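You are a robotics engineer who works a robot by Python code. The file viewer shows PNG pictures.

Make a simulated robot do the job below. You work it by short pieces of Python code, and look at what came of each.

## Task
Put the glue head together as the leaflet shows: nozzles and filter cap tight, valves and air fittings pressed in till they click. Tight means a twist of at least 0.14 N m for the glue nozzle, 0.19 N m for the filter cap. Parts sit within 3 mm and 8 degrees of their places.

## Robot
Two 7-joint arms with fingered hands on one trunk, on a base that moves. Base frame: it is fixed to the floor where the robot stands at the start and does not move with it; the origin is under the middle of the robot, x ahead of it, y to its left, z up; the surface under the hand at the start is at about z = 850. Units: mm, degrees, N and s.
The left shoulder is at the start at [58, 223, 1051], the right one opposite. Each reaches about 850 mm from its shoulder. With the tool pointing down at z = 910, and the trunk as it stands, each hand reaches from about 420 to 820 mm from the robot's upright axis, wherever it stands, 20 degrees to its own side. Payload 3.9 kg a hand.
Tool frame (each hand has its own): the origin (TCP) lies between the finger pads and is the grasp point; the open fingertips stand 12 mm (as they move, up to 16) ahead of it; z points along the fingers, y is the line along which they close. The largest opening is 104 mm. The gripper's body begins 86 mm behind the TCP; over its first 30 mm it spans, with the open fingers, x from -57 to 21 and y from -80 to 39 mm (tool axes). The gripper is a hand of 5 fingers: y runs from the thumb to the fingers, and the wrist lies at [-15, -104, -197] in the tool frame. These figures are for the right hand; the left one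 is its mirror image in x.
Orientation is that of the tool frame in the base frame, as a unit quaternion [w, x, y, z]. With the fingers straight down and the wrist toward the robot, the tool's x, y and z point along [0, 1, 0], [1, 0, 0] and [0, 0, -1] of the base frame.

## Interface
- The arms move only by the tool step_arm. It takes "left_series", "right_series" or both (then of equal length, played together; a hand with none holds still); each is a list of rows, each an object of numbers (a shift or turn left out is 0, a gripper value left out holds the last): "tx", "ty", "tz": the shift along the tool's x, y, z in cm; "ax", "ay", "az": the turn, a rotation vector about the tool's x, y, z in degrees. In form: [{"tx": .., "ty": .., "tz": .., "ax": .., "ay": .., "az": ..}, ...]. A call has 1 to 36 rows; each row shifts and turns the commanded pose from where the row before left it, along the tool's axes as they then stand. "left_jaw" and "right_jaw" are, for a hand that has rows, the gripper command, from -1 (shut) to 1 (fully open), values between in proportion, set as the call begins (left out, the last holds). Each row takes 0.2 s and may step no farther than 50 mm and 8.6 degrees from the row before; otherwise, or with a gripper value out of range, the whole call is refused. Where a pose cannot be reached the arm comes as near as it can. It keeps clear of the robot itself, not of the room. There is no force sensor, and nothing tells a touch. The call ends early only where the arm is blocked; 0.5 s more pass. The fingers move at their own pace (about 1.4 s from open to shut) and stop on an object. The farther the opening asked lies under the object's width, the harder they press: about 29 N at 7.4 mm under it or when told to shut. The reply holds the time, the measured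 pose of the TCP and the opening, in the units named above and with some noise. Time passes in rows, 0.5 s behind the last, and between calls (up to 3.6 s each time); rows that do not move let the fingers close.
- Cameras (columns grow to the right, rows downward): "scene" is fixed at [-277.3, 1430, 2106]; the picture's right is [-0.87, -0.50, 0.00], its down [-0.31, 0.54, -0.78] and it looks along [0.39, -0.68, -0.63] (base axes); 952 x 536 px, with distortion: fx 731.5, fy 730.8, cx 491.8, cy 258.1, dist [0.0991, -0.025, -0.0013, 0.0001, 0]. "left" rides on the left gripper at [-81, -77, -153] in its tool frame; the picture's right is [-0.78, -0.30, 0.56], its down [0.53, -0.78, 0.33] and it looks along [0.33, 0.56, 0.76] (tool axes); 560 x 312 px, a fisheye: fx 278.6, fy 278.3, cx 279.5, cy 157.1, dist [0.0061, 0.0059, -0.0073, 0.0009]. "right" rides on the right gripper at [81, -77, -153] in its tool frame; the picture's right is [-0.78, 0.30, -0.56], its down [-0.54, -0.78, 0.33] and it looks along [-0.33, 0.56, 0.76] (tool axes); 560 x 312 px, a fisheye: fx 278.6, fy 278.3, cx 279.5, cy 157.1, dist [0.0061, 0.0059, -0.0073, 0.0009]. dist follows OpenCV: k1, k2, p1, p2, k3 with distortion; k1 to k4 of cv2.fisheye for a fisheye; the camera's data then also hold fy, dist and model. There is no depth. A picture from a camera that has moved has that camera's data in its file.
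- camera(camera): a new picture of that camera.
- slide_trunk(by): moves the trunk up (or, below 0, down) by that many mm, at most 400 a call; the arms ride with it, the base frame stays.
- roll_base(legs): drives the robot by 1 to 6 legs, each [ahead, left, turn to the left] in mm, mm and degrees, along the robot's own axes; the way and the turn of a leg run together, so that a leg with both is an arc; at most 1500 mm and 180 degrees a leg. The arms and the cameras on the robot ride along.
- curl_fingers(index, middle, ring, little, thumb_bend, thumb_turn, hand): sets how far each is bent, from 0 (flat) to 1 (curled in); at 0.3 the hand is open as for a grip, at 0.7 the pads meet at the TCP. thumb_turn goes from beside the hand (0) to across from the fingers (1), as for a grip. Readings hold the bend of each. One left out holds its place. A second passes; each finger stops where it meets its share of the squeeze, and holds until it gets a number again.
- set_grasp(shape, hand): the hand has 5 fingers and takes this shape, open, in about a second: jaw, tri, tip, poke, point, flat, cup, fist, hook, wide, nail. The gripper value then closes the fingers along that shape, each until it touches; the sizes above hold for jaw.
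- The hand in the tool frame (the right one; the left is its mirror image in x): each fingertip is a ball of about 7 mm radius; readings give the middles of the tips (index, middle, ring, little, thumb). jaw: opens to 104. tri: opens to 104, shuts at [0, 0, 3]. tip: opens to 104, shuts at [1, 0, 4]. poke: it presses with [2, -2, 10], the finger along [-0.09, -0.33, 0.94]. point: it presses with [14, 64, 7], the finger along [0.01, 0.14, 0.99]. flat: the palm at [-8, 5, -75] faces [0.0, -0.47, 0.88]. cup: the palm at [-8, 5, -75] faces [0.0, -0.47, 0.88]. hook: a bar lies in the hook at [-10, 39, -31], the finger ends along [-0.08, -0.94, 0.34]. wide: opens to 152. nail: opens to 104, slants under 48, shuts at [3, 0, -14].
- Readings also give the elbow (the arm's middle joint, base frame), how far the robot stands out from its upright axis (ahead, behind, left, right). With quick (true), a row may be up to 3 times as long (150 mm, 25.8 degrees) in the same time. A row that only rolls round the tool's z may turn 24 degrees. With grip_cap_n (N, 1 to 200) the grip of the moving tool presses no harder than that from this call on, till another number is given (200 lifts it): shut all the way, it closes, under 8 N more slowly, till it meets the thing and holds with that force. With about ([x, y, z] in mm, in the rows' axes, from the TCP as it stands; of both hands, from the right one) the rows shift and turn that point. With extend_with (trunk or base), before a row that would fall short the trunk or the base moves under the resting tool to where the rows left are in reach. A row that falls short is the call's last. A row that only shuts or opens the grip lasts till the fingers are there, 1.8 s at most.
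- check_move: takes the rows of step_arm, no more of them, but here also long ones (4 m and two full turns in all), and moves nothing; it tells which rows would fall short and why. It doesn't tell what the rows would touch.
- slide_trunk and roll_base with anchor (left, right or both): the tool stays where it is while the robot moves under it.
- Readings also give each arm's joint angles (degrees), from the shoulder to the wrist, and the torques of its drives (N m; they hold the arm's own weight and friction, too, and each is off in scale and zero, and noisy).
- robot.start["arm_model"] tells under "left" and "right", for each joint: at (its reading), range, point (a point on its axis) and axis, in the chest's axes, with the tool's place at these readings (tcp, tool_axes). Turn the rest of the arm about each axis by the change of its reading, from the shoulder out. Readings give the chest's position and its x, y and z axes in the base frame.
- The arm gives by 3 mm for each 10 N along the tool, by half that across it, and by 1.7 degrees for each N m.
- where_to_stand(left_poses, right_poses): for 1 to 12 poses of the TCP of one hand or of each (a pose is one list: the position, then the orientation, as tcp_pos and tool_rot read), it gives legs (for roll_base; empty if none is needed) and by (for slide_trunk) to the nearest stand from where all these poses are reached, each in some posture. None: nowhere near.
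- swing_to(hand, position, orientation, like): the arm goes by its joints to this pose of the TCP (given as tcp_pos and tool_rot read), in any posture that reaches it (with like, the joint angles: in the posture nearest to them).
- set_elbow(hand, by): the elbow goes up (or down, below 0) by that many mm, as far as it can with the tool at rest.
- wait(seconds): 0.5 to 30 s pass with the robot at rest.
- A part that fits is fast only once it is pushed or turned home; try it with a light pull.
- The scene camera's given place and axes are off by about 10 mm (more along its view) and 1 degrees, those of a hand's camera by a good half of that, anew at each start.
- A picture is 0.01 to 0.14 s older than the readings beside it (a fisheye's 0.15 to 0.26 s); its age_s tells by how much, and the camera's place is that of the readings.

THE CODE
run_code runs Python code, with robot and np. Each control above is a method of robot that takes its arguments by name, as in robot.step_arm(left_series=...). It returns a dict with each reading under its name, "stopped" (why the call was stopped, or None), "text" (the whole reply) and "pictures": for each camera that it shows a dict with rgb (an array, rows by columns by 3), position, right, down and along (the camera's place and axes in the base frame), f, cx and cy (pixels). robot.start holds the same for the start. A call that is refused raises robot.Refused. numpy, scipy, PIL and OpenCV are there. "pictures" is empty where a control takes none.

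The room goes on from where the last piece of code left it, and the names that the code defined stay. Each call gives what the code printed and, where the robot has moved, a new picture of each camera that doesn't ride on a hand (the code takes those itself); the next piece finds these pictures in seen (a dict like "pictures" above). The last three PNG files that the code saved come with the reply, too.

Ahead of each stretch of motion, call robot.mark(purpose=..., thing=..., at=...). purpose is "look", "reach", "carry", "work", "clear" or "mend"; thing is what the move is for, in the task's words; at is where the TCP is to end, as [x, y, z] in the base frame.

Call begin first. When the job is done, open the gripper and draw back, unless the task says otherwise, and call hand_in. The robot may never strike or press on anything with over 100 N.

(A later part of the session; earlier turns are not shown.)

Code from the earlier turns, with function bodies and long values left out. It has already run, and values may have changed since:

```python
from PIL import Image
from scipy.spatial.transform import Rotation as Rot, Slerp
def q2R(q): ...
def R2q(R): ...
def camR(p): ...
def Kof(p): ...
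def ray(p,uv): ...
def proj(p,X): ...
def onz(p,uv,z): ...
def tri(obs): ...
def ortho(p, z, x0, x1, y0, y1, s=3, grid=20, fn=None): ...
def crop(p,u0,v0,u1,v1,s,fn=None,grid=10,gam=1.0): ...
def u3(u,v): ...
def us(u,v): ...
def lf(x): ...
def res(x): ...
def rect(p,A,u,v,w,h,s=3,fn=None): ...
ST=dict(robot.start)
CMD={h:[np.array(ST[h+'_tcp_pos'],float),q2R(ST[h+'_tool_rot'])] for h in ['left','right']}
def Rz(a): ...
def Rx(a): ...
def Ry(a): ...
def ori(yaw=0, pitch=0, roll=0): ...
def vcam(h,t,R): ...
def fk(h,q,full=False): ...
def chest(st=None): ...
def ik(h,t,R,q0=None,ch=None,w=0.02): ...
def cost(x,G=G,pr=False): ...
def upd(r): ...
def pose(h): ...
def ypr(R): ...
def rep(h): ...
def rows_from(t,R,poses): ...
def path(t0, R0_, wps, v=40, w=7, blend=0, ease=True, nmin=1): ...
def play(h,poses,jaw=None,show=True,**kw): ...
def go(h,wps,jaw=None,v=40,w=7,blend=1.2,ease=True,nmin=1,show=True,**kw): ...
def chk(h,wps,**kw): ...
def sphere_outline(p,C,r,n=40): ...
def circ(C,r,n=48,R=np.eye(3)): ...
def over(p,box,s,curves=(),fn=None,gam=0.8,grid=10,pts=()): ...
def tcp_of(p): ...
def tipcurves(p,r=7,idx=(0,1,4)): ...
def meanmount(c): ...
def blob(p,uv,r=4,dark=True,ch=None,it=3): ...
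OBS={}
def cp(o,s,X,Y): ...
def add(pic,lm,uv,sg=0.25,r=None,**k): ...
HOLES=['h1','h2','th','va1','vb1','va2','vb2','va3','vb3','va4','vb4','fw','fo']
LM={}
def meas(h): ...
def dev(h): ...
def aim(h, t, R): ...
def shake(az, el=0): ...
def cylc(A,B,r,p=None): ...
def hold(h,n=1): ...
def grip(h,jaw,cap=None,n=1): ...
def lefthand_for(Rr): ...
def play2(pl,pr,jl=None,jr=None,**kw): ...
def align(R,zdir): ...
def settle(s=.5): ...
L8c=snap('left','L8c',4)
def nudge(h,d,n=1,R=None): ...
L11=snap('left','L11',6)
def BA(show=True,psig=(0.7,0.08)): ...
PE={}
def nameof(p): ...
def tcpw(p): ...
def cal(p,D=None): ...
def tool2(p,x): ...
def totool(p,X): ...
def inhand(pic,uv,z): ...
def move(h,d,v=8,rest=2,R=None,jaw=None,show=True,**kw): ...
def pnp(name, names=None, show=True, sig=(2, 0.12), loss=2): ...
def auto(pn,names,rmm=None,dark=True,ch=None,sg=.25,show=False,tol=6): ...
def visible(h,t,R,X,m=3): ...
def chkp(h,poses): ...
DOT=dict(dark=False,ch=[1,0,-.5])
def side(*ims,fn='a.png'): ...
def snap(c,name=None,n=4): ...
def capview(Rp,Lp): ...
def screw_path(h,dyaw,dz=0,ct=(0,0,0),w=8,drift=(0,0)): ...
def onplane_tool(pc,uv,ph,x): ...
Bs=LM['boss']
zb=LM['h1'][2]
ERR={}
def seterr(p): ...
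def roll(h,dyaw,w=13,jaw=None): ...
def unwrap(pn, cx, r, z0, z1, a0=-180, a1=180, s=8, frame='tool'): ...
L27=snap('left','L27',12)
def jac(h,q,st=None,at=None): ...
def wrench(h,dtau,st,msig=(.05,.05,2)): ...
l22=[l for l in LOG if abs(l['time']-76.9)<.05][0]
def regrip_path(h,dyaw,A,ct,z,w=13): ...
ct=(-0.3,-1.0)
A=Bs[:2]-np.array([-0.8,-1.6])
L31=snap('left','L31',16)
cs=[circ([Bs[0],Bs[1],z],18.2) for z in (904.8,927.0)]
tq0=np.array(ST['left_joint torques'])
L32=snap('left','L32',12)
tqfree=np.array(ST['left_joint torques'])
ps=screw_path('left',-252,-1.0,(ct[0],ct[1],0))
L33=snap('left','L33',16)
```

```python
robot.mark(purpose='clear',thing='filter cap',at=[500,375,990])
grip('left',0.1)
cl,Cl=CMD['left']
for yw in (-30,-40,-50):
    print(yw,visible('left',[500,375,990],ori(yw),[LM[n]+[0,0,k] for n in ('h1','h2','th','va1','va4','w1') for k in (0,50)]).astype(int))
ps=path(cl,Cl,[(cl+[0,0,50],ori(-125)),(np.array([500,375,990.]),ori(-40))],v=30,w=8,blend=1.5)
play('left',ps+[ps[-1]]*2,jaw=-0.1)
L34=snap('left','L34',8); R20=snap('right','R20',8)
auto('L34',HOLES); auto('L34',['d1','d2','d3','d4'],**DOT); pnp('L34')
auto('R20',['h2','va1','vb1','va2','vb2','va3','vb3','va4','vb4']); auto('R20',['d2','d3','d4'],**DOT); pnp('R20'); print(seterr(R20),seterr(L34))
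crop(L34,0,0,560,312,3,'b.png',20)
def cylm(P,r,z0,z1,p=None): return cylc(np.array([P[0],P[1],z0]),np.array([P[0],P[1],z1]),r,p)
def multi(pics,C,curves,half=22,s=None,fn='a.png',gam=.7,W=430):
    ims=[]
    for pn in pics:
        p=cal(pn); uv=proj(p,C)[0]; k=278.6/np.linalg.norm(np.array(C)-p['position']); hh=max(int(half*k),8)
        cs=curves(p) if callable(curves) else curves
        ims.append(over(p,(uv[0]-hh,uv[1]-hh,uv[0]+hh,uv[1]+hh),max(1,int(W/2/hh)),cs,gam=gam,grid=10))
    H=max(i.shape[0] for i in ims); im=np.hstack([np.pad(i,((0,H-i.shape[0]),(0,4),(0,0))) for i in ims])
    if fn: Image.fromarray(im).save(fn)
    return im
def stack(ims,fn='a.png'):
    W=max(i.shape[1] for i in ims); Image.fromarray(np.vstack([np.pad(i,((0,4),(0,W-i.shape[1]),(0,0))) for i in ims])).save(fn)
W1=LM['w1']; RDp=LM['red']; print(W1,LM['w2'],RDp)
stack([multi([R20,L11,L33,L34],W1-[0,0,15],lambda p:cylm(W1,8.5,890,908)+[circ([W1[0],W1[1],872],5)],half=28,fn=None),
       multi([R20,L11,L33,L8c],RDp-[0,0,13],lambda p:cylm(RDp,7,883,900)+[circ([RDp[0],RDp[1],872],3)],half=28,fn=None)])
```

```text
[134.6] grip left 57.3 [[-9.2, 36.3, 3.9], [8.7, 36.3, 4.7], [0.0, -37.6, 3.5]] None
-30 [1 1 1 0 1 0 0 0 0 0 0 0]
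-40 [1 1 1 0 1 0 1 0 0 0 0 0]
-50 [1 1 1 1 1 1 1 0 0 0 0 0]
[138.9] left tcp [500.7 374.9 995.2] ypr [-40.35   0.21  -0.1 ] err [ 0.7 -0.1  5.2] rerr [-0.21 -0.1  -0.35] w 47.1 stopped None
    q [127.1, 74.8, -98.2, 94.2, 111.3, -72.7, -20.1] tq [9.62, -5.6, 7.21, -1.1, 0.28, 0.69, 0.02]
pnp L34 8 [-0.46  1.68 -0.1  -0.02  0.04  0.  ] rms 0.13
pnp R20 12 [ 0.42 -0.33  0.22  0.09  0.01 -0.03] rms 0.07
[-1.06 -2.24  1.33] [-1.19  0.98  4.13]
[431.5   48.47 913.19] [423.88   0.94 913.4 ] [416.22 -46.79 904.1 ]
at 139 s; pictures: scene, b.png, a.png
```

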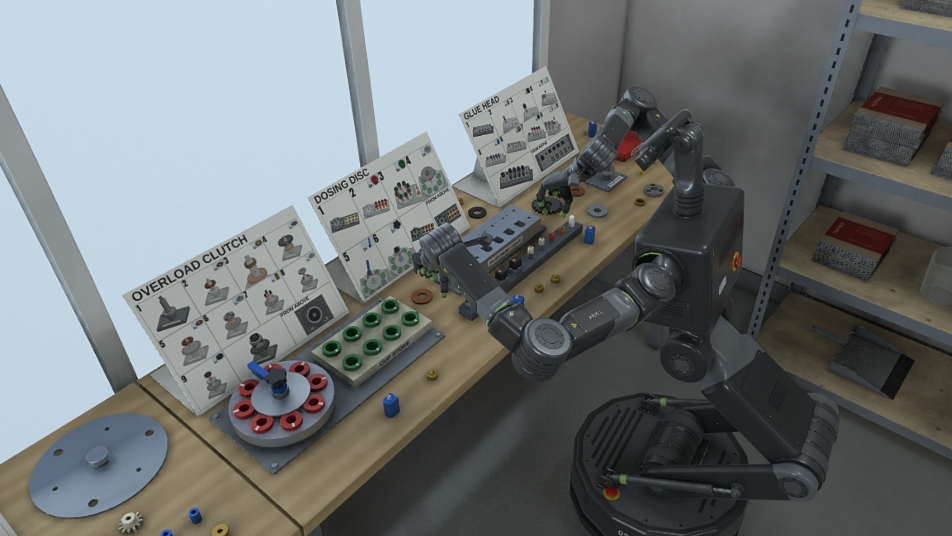

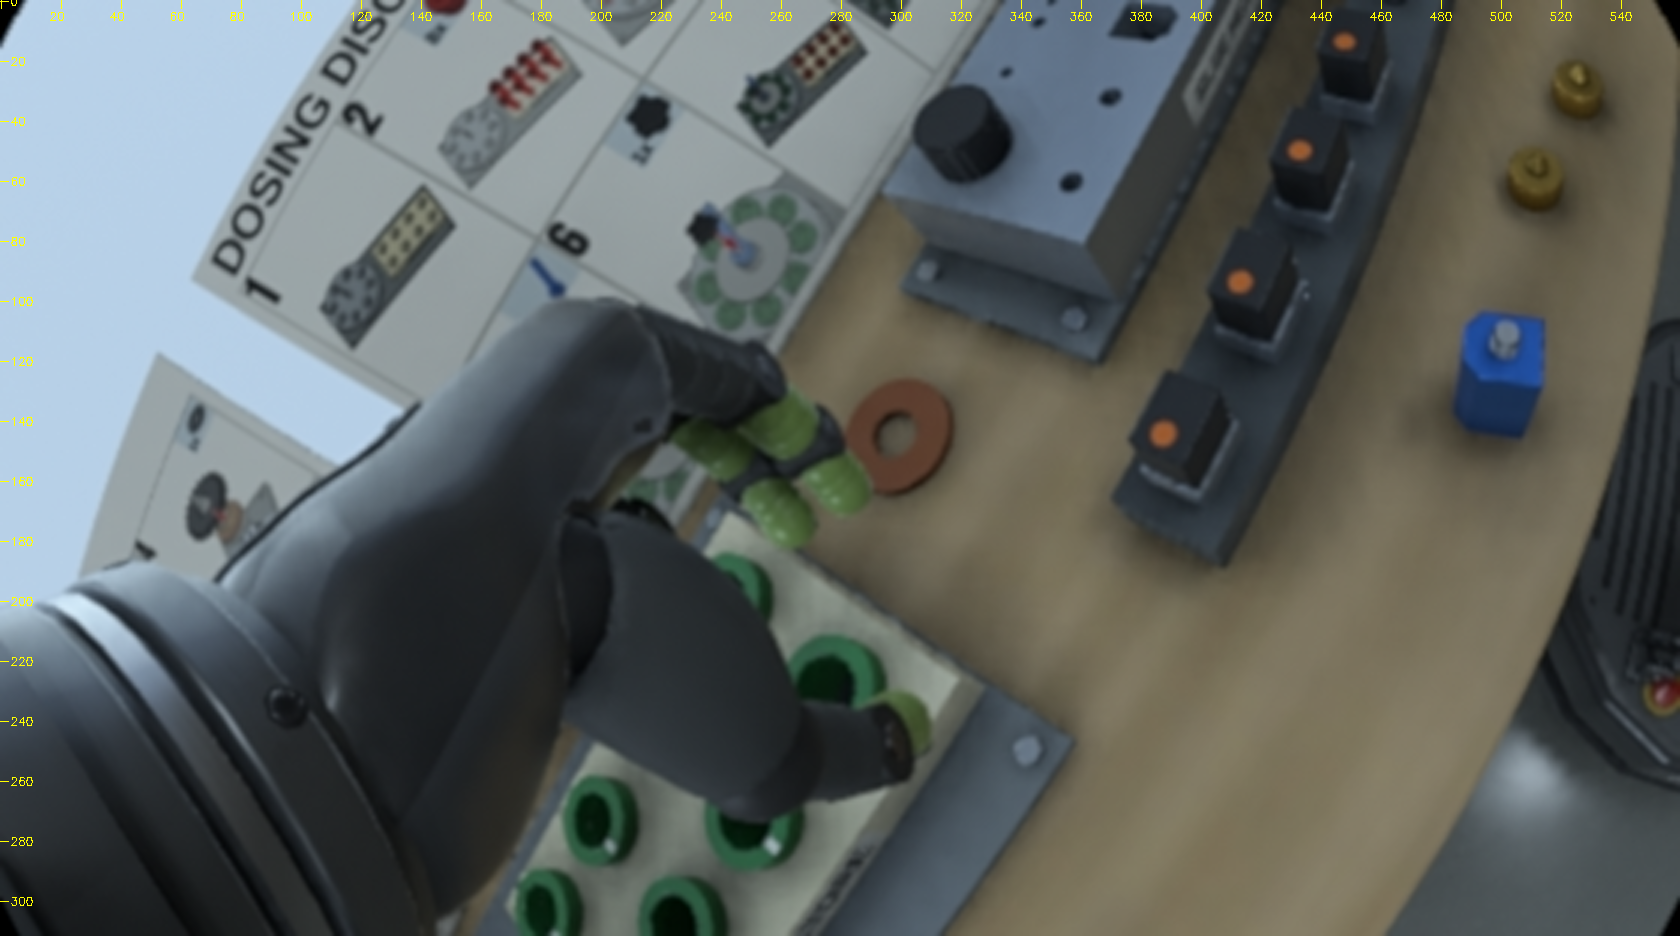

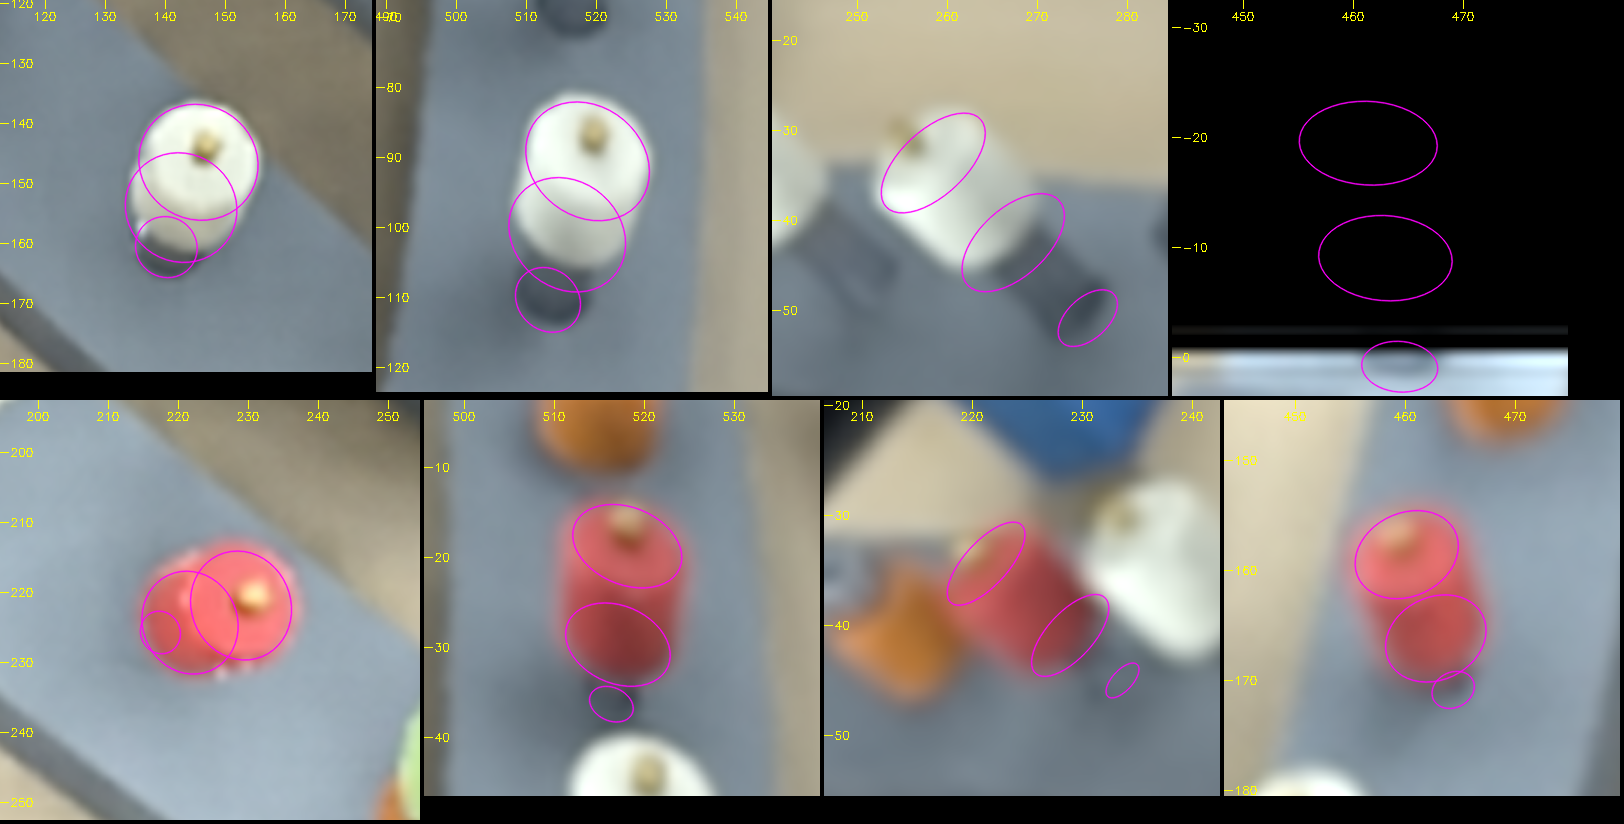

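```python
def godown(h,P,ct=(0,-1,0),R=None,v=16,rest=2,jaw=None,above=None,show=True):
    R=CMD[h][1] if R is None else R
    t=np.array(P,float)-R@np.array(ct,float)-ERR[h]; c,C=CMD[h]
    wps=[(np.array([t[0],t[1],t[2]+(above or 0.55*(c[2]-t[2]))]),R),(t,R)]
    ps=path(c,C,wps,v=v,blend=.7); return play(h,ps+[ps[-1]]*rest,jaw,show)
def see(h,name,n=6,holes=None,dots=('d1','d2','d3','d4'),extra=(),show=True):
    p=snap(h,name,n); t,R=tcpw(p); holes=HOLES if holes is None else holes
    nm=[k for k in holes if visible(h,t,R,[LM[k]],5)[0]]; auto(name,nm)
    nd=[k for k in dots if k not in GONE and visible(h,t,R,[LM[k]],5)[0]]; auto(name,nd,**DOT)
    for _ in range(3):
        o=[l for (q,l) in OBS if q==name]
        if len(o)<2: print('few landmarks',o); break
        pnp(name,show=False); q=cal(p); e={l:np.linalg.norm(proj(q,LM[l])[0]-OBS[(name,l)][0]) for l in o}
        bad=[l for l in o if e[l]>0.7]
        if not bad: break
        del OBS[(name,max(bad,key=e.get))]
    o=[l for (q,l) in OBS if q==name]; seterr(p)
    if show: print(name,'lm',o,'PE',PE[name],'tcp',tcpw(p)[0],'ERR',ERR[h])
    return p
GONE=set()
robot.mark(purpose='reach',thing='red probe',at=[416,-47,897])
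godown('right',[RDp[0],RDp[1],897.3])
R21=see('right','R21'); print(totool(R21,[RDp[0],RDp[1],900]))
side(over(cal(R21),(230,150,330,270),7,cylm(RDp,8,884,900),grid=5),crop(R21,0,0,560,312,2,grid=0))
```

```text
[141.4] right tcp [418.  -47.4 895.9] ypr [ 0.49  0.08 -0.08] err [-0.28 -2.84 -0.07] rerr [-0.08 -0.08  0.49] w 34.0 stopped None
    q [111.2, 29.1, -91.7, 130.3, 63.7, -93.4, 100.3] tq [13.78, 0.28, 5.33, -1.15, -0.7, -0.11, -0.03]
R21 lm ['vb2', 'va3', 'vb3', 'va4', 'vb4', 'd4'] PE [-1.07  2.17 -0.29  0.05  0.02 -0.04] tcp [417.17 -46.58 896.3 ] ERR [-1.11 -2.02  0.33]
[-0.21 -0.95 -3.7 ]
at 141 s; pictures: scene, a.png
```

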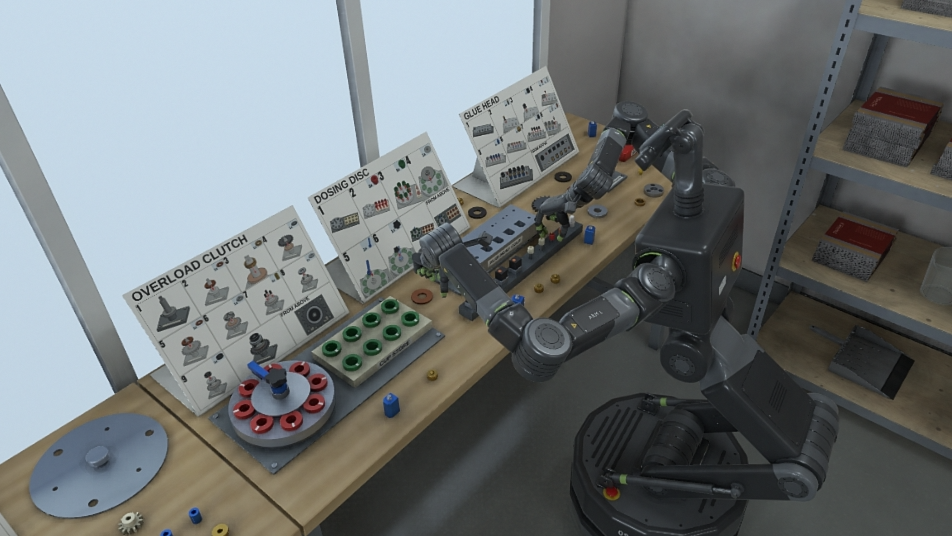

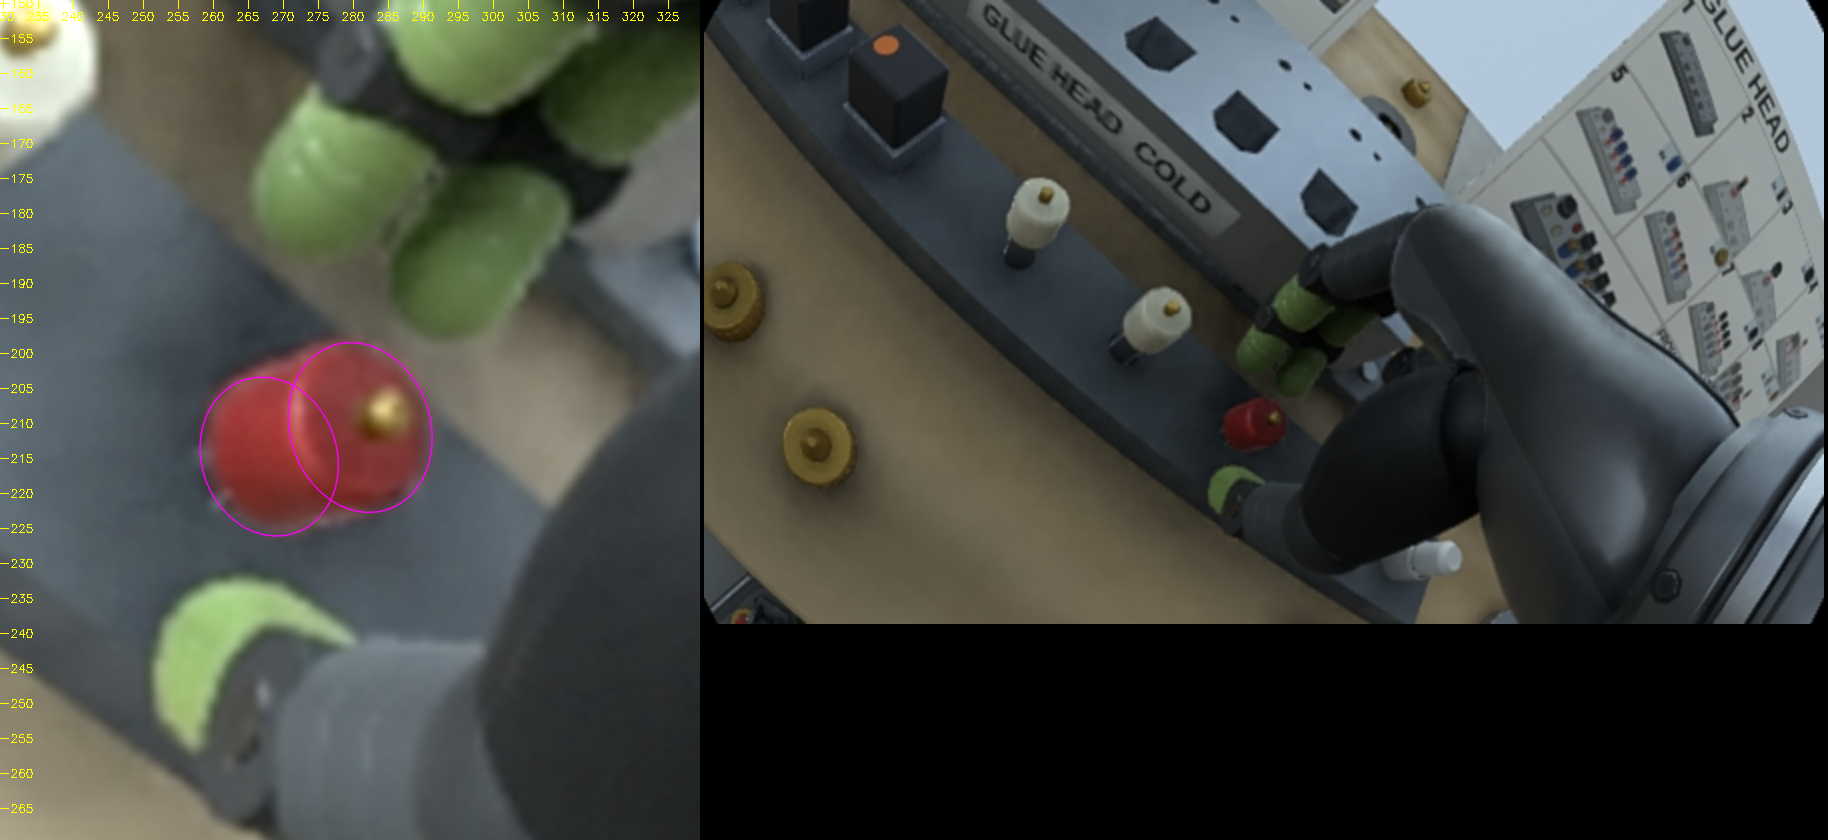

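```python
def carry(h,P,R,up=45,zc=None,v=34,w=7.5,rest=3,via=(),vup=14,ct=(0,-1,0),last=15):
    c,C=CMD[h]; t=np.array(P,float)-R@np.array(ct,float)-ERR[h]
    ps=path(c,C,[(c+[0,0,up],C)],v=vup,ease=False); ps[0]=(c+(ps[0][0]-c)*.5,C)
    zc=zc or max(t[2]+last,c[2]+up+10); a=ps[-1][0]; dxy=(t-a)*[1,1,0]; u=dxy/np.linalg.norm(dxy)
    wps=[(np.array([a[0],a[1],zc])+u*min(12,max(0,zc-a[2])),C)]+list(via)+[(np.array([t[0],t[1],zc]),R),(t,R)]
    ps+=path(*ps[-1],wps,v=v,w=w,blend=1.5)
    return play(h,ps+[ps[-1]]*rest)
grip('right',-1,14); R22=snap('right','R22',4)
TH=LM['th']; robot.mark(purpose='carry',thing='red probe',at=[597,134,958])
carry('right',[TH[0],TH[1],958],ori(12),up=42)
R23=see('right','R23'); L35=see('left','L35'); print(ST['right_fingertips'])
side(over(cal(R23),(215,170,315,250),9,[circ(TH,3.5)],grid=5),multi([L35],TH+[0,0,25],[circ(TH,3.5)],half=40,fn=None,W=800))
crop(R23,0,0,560,312,2,'b.png',grid=0)
```

```text
[142.9] grip right 8.0 [[9.1, 10.3, 3.6], [-9.0, 6.3, 3.5], [-0.1, -13.7, 2.9]] None
[146.4] right tcp [595.8 135.7 959.1] ypr [12.66  0.07 -0.09] err [-2.41 -1.02  1.43] rerr [-0.07 -0.09  0.66] w 5.7 stopped None
    q [112.5, -4.1, -88.2, 65.4, 69.6, -76.3, 60.0] tq [18.73, 2.4, 5.77, -1.08, -0.61, 0.35, 0.12]
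R23 lm ['h1', 'h2', 'th', 'vb2', 'd2'] PE [-0.63  0.55 -0.2   0.02  0.06 -0.06] tcp [595.72 136.34 958.  ] ERR [-2.49 -0.38  0.33]
L35 lm ['h1', 'h2', 'th', 'va1', 'd1', 'd2', 'd3', 'd4'] PE [-0.43 -0.23  0.59 -0.02  0.02 -0.03] tcp [498.46 374.44 995.13] ERR [-1.54 -0.56  5.13]
[[9.1, 10.3, 3.6], [-9.6, 5.0, 3.1], [-25.3, -4.2, -65.1], [-36.7, -6.0, -71.0], [0.0, -11.6, 2.5]]
at 146 s; pictures: scene, a.png, b.png
```

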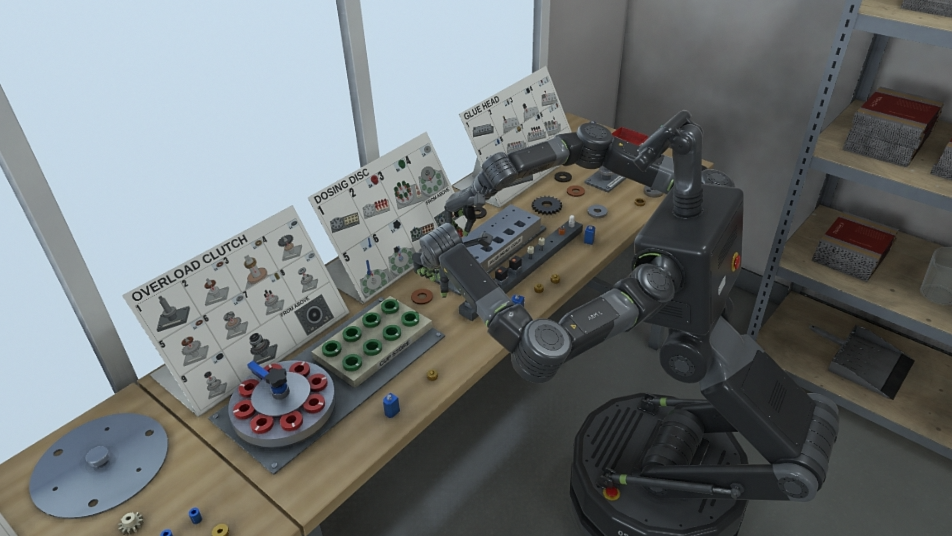

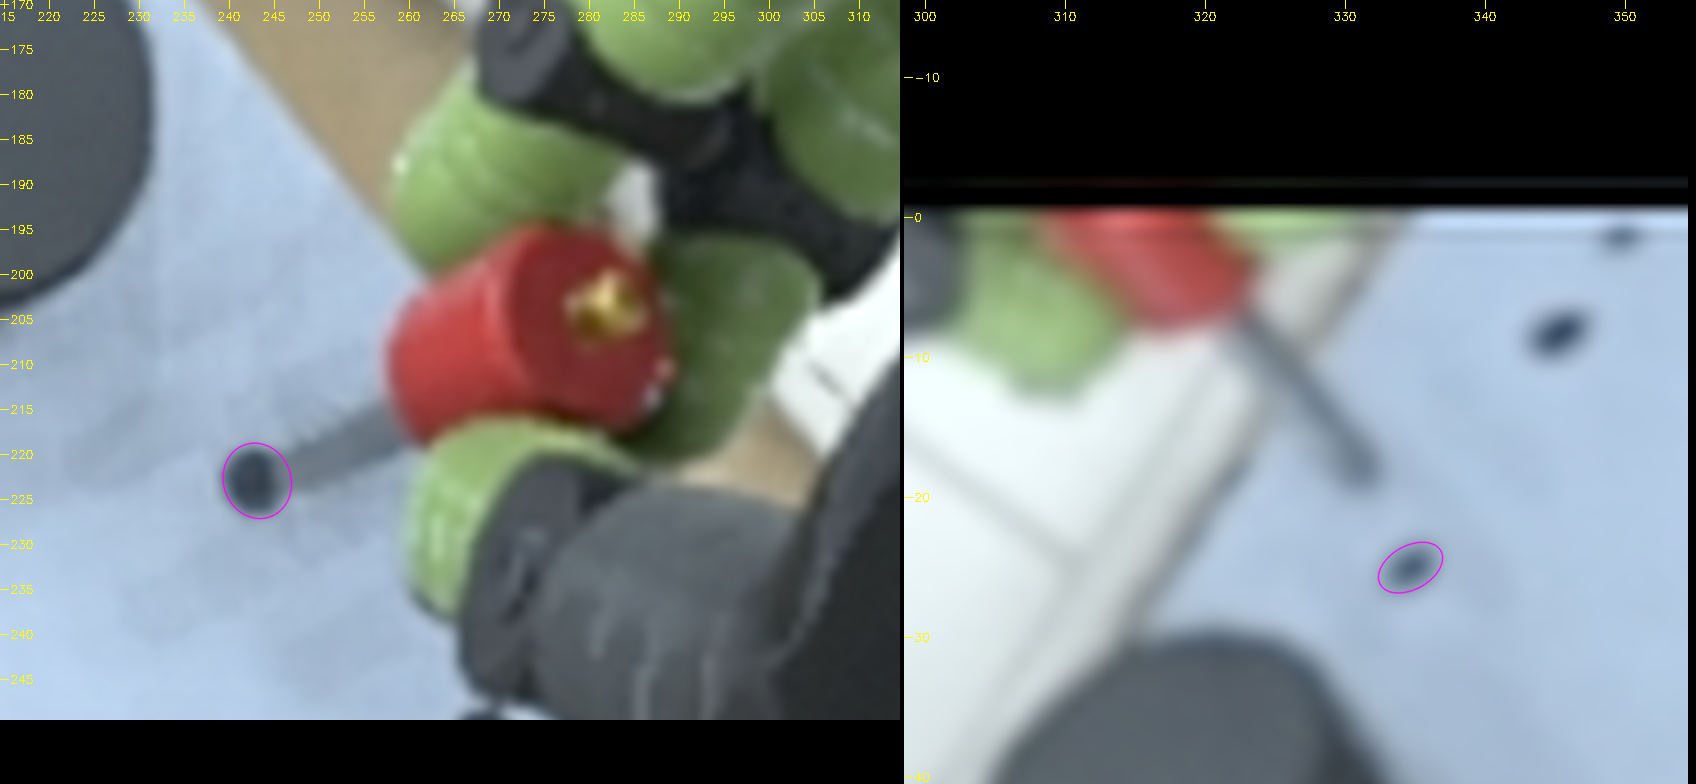

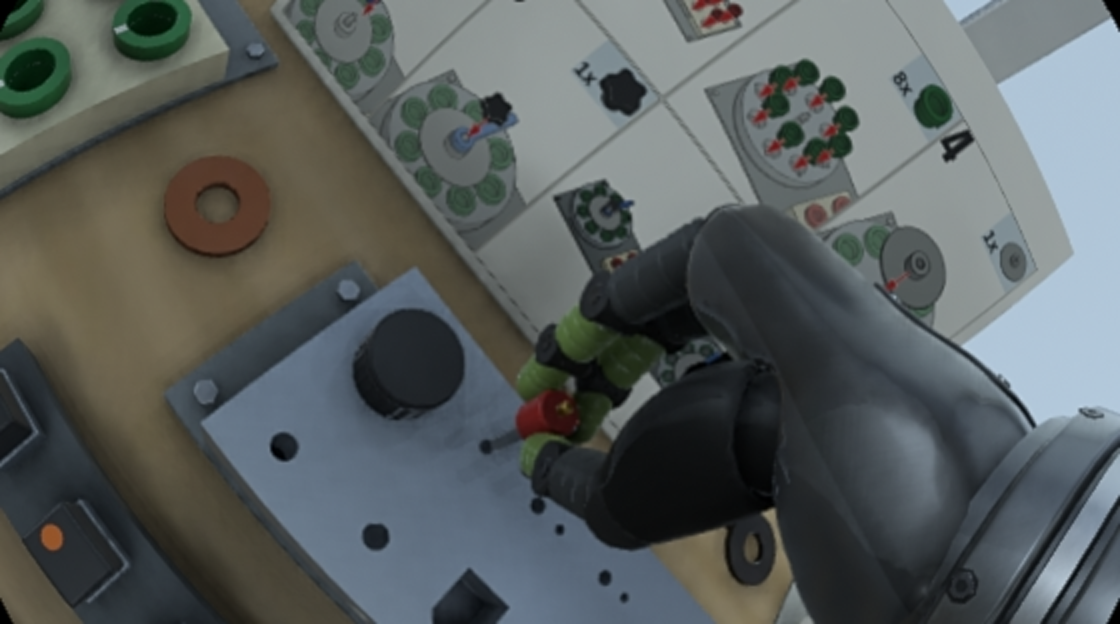

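```python
tip,e=tri([(cal(R23),(249.3,221.1)),(cal(L35),(330.9,17.9))]); print(tip,e,totool(R23,tip))
print('mono',[ (z,inhand(R23,(249.3,221.1),z)) for z in (36,38,40,42)])
top=inhand(R23,(280.0,205.8),-3.5); print('top',top, 'headbot',inhand(R23,(267.6,210.7),12.5))
def rodm(tipw,topw,r,rh,hh,p=None):
    d=(tipw-topw)/np.linalg.norm(tipw-topw); return cylc(topw,topw+d*hh,rh,p)+cylc(topw+d*hh,tipw,r,p)
topw=tool2(R23,top)
side(over(cal(R23),(235,180,305,240),12,rodm(tip,topw,2.6,8,16,cal(R23)),grid=5),over(cal(L35),(300,0,350,35),16,rodm(tip,topw,2.6,8,16,cal(L35)),grid=5))
d=(tip-topw); print(np.linalg.norm(d),np.degrees(np.arctan2(d[:2],-d[2])),TH)
```

```text
[593.45 136.2  919.79] [array([-0. ,  0.2]), array([-0.1,  0. ])] [ 0.4  -2.24 38.21]
mono [(36, array([ 1.34, -2.95, 36.  ])), (38, array([ 0.52, -2.19, 38.  ])), (40, array([-0.31, -1.44, 40.  ])), (42, array([-1.14, -0.68, 42.  ]))]
top [ 1.63  1.62 -3.5 ] headbot [ 1.15  1.52 12.5 ]
41.90356619110368 [-4.81 -2.86] [596.12 134.49 903.39]
at 146 s; pictures: a.png
```

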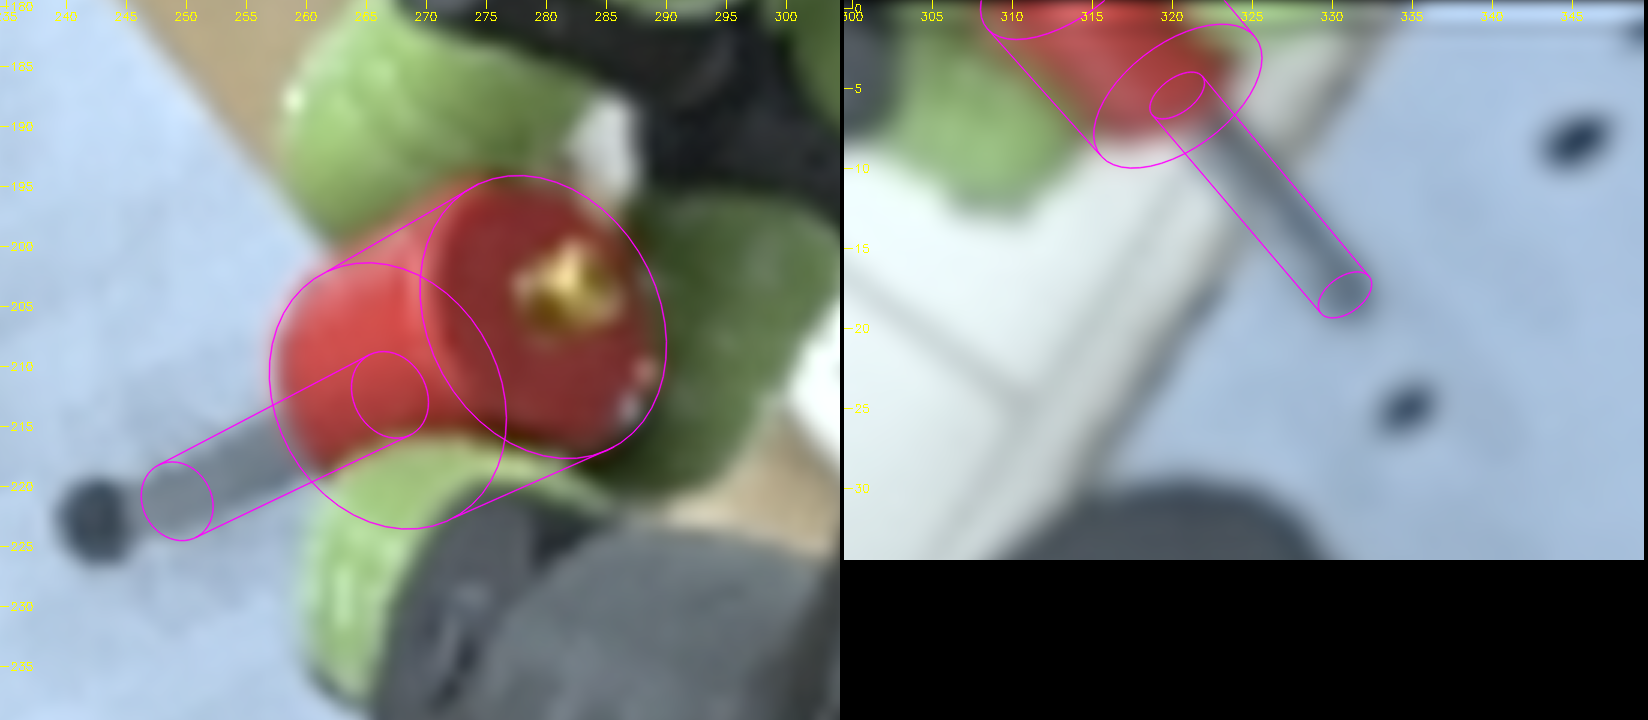

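```python
def plumb(pic,axis_tool,pt_tool,target,dyaw=0):
    # commanded pose that makes axis_tool vertical (down) with pt_tool at target
    t,R=tcpw(pic); c,C=pic['cmd']; a=R@np.array(axis_tool,float); a/=np.linalg.norm(a)
    v=np.cross(a,[0,0,-1.]); Q=Rz(dyaw)@Rot.from_rotvec(v/(np.linalg.norm(v)+1e-12)*np.arcsin(np.linalg.norm(v))).as_matrix()
    t1=np.array(target,float)-Q@R@np.array(pt_tool,float)
    return c+(t1-t),Q@C
def goto_slow(h,t,R,v=6,w=2.5,rest=3,show=True,lead=True):
    c,C=CMD[h]; wps=[(np.array([t[0],t[1],c[2]+.6*(t[2]-c[2])]),R),(t,R)] if lead else [(t,R)]
    ps=path(c,C,wps,v=v,w=w,blend=.5); return play(h,ps+[ps[-1]]*rest,show=show)
tipT=inhand(R23,(248.8,221.3),38.6); topT=inhand(R23,(280.0,205.8),-5.3); print(tipT,topT)
t,R=plumb(R23,tipT-topT,tipT,TH+[0,0,3.5])
goto_slow('right',t,R)
R24=see('right','R24',holes=[k for k in HOLES if k!='th']); L36=see('left','L36',holes=[k for k in HOLES if k!='th'])
def rodview(Rp,Lp,H,r,rh,hh,hr,box=(235,180,305,240),half=32):
    tw,pw=tool2(Rp,tipT),tool2(Rp,topT); print('tip',tw,'off',tw-H,'top off',pw-H)
    f=lambda p:[(c,1) for c in rodm(tw,pw,r,rh,hh,p)]+[circ(H,hr)]
    side(over(cal(Rp),box,12,f(cal(Rp)),grid=5),multi([Lp],H+[0,0,18],f,half=half,fn=None,W=800))
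rodview(R24,L36,TH,2.7,8,15.5,3.3)
```

```text
[ 0.59 -2.31 38.6 ] [ 2.57  0.7  -5.3 ]
[148.1] right tcp [596.1 131.7 946.3] ypr [12.43  3.65  2.78] err [-2.69 -0.82  1.13] rerr [0.05 0.28 0.53] w 4.7 stopped None
    q [110.5, 0.0, -89.0, 72.9, 64.8, -72.6, 66.1] tq [18.78, 1.97, 6.08, -1.35, -0.55, 0.3, 0.03]
R24 lm ['h1', 'h2', 'vb2', 'd2'] PE [-0.4   1.01 -0.56  0.07  0.02  0.01] tcp [596.24 131.84 945.22] ERR [-2.55 -0.68  0.06]
L36 lm ['h1', 'h2', 'va1', 'd1', 'd2', 'd3', 'd4'] PE [-0.22  0.08  0.45 -0.02  0.04 -0.01] tcp [498.55 374.66 994.98] ERR [-1.45 -0.34  4.98]
tip [595.92 134.38 906.63] off [-0.21 -0.11  3.24] top off [-0.03 -0.33 47.29]
at 148 s; pictures: scene, a.png
```

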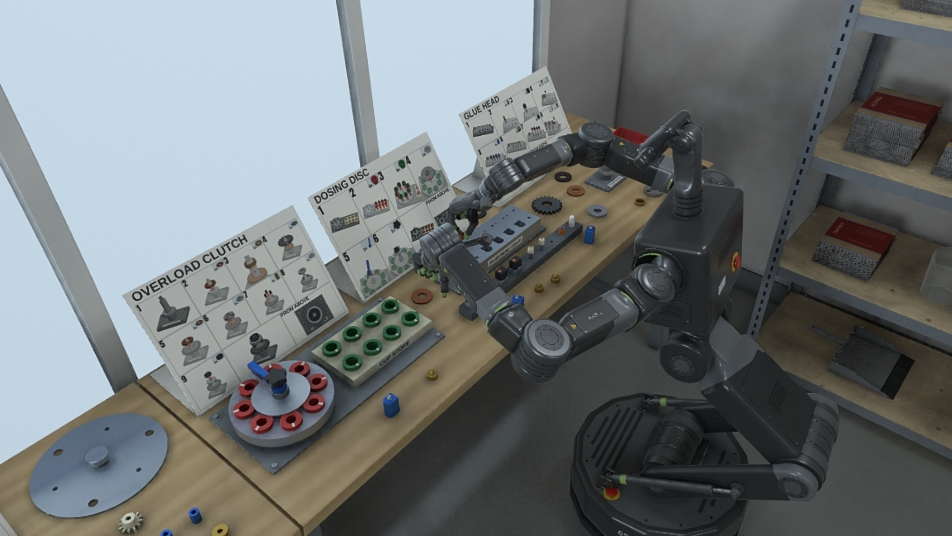

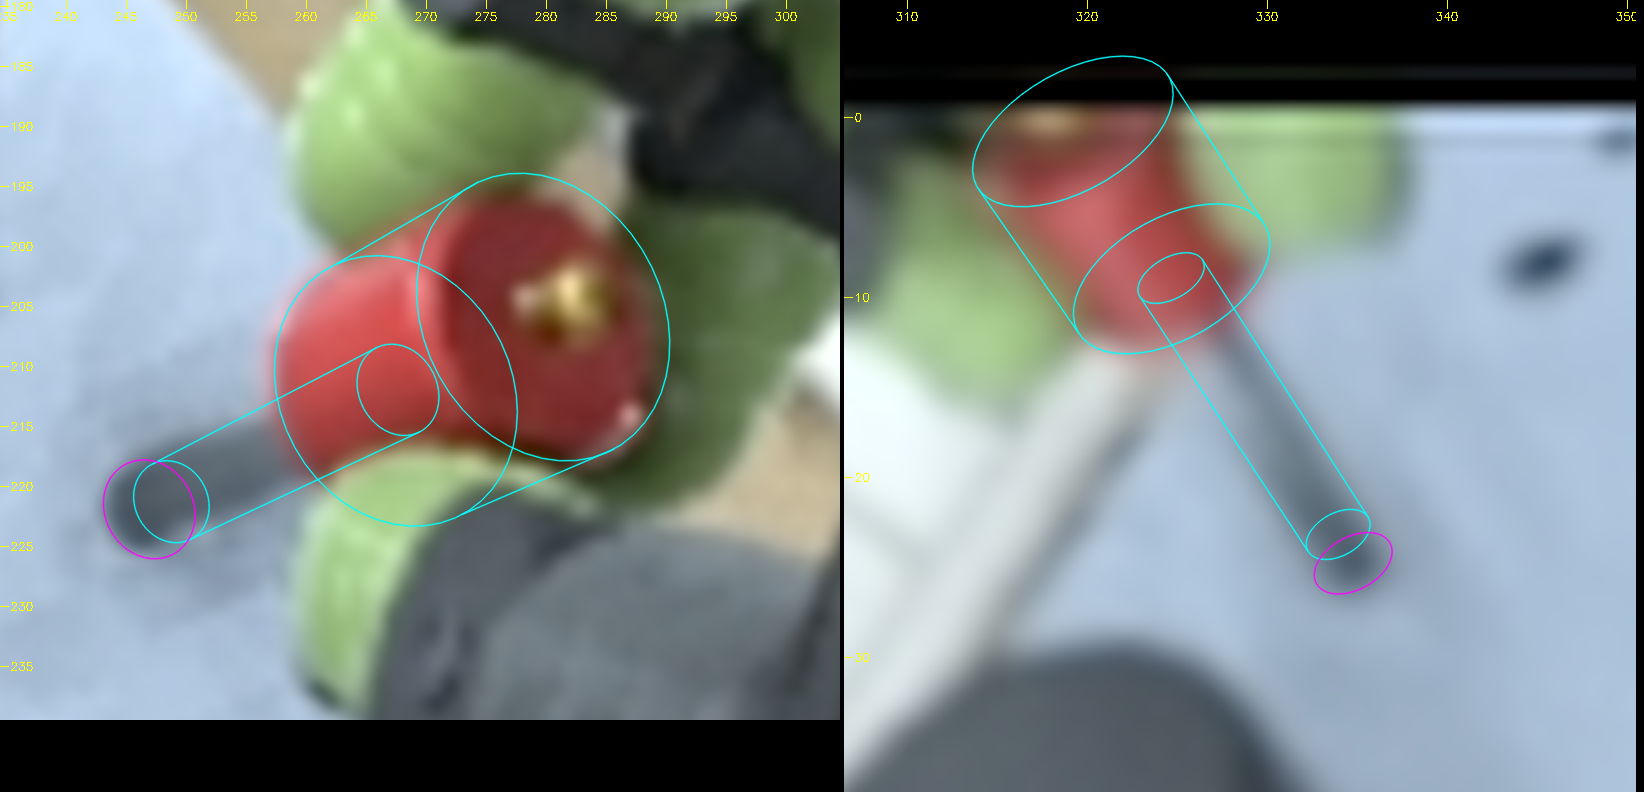

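```python
tq0=np.array(ST['right_joint torques'])
move('right',[-0.1,-0.2,-12],v=4,rest=1); print(wrench('right',np.array(ST['right_joint torques'])-tq0,ST)[0],ST['right_fingertips'])
R25=see('right','R25',holes=[k for k in HOLES if k!='th']); L37=see('left','L37',holes=[k for k in HOLES if k!='th'],show=False)
rodview(R25,L37,TH,2.7,7.5,15.5,3.3)
```

```text
[149.5] right tcp [597.2 131.  934.7] ypr [12.43  3.65  2.78] err [-1.49 -1.32  1.53] rerr [0.05 0.28 0.53] w 4.8 stopped None
    q [109.4, 0.3, -89.6, 73.5, 63.7, -72.0, 66.8] tq [19.09, 1.07, 5.96, -1.23, -0.63, 0.29, 0.02]
[ 0.08  0.14  0.08 -0.02 -0.02  0.  ] [[9.1, 10.8, 3.8], [-8.9, 4.8, 3.6], [-25.3, -4.2, -65.1], [-36.7, -6.0, -71.0], [0.1, -12.8, 3.1]]
R25 lm ['h1', 'h2', 'vb2', 'd2'] PE [-0.5   0.09 -0.26  0.05  0.01  0.03] tcp [596.64 130.71 933.45] ERR [-2.05 -1.61  0.29]
tip [596.25 133.29 894.87] off [ 0.13 -1.2  -8.52] top off [ 0.37 -1.47 35.52]
at 150 s; pictures: scene, a.png
```

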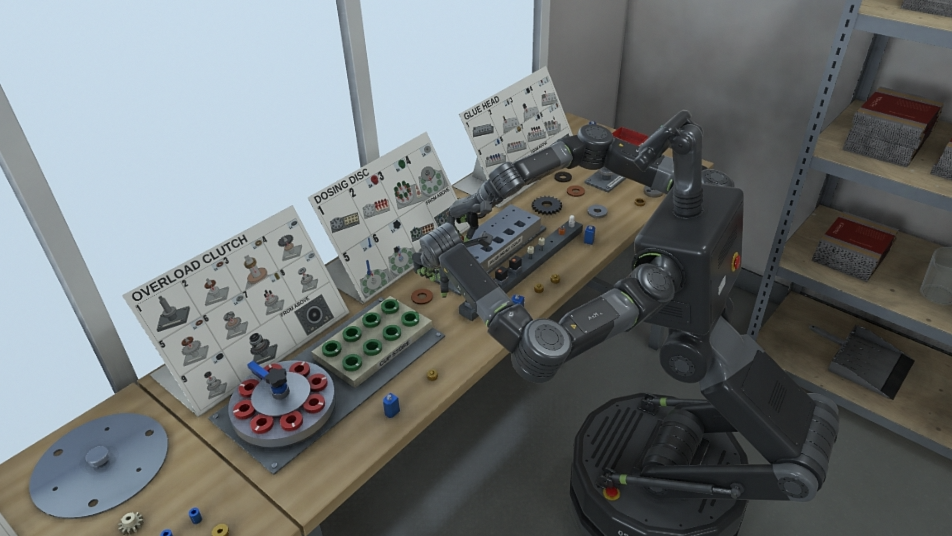

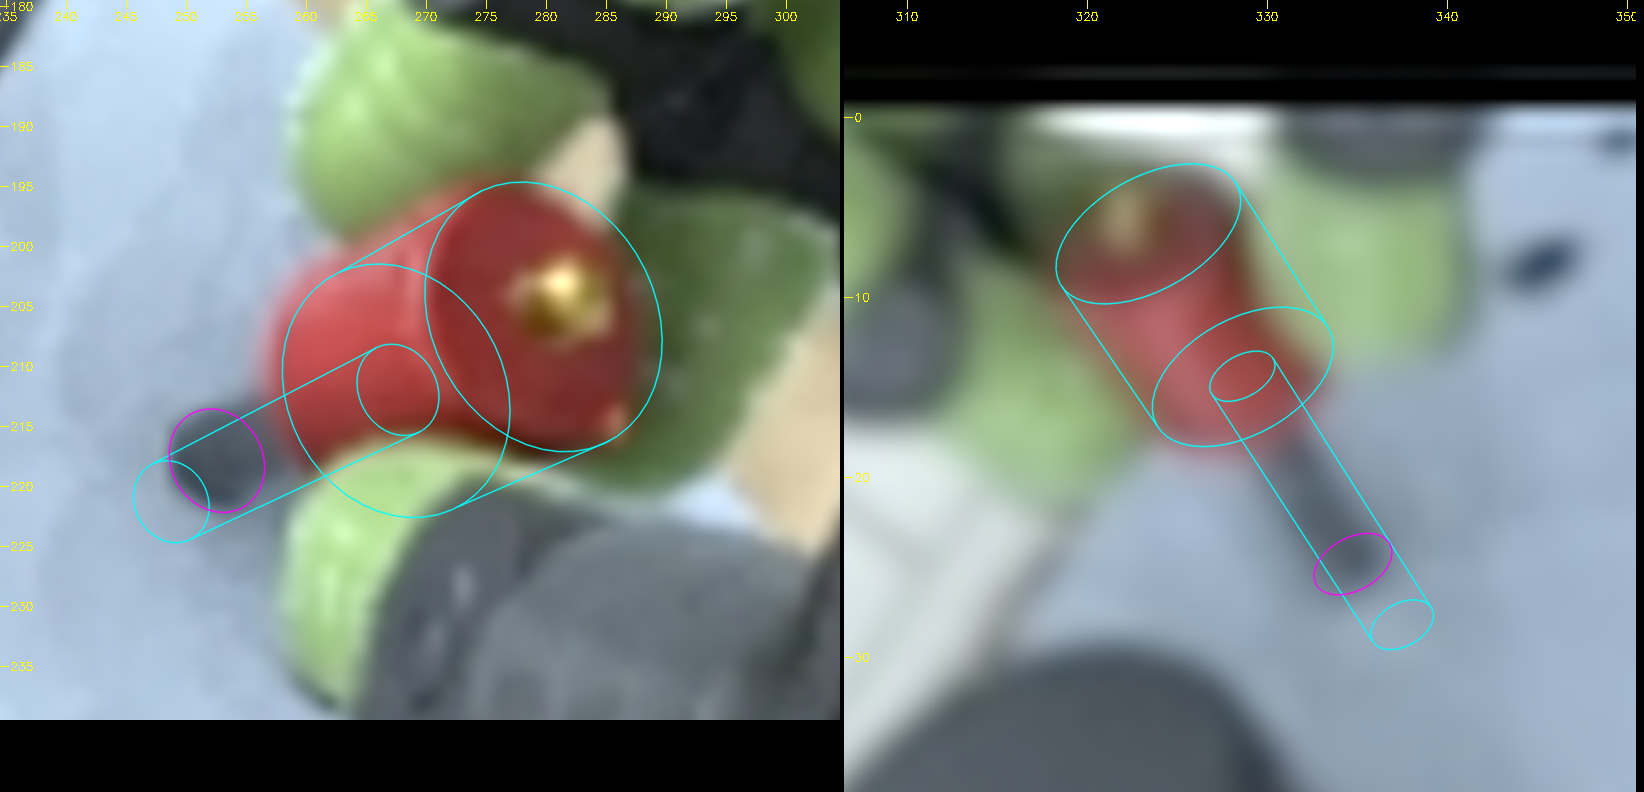

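```python
tq0=np.array(ST['right_joint torques'])
move('right',[0,0.5,-16.5],v=6,rest=0); print(wrench('right',np.array(ST['right_joint torques'])-tq0,ST)[0])
robot.mark(purpose='clear',thing='red probe',at=CMD['right'][0].tolist())
grip('right',-0.4)
R26=see('right','R26',holes=['h1','h2','vb2','va2']); L38=see('left','L38',holes=['h1','h2'],show=False)
multi([R26,L38],TH+[0,0,10],lambda p:cylm(TH,7.7,zb,zb+16,p),half=25,W=700)
```

```text
[151.0] right tcp [597.3 131.2 919.1] ypr [12.43  3.65  2.78] err [-1.39 -1.62  2.43] rerr [0.05 0.28 0.53] w 4.6 stopped None
    q [108.9, 0.4, -91.9, 74.3, 63.3, -70.2, 68.6] tq [17.97, 1.51, 5.93, -1.19, -0.52, 0.45, 0.08]
[ 0.61  1.04 -1.35  0.02  0.01 -0.03]
[153.8] grip right 33.4 [[9.8, 23.5, 3.9], [-9.1, 21.9, 4.2], [-0.4, -23.9, 3.4]] None
R26 lm ['h1', 'h2', 'vb2', 'va2'] PE [-1.06 -0.24 -0.37  0.03  0.01 -0.08] tcp [595.27 131.48 917.71] ERR [-3.42 -1.34  1.04]
at 154 s; pictures: scene, a.png
```

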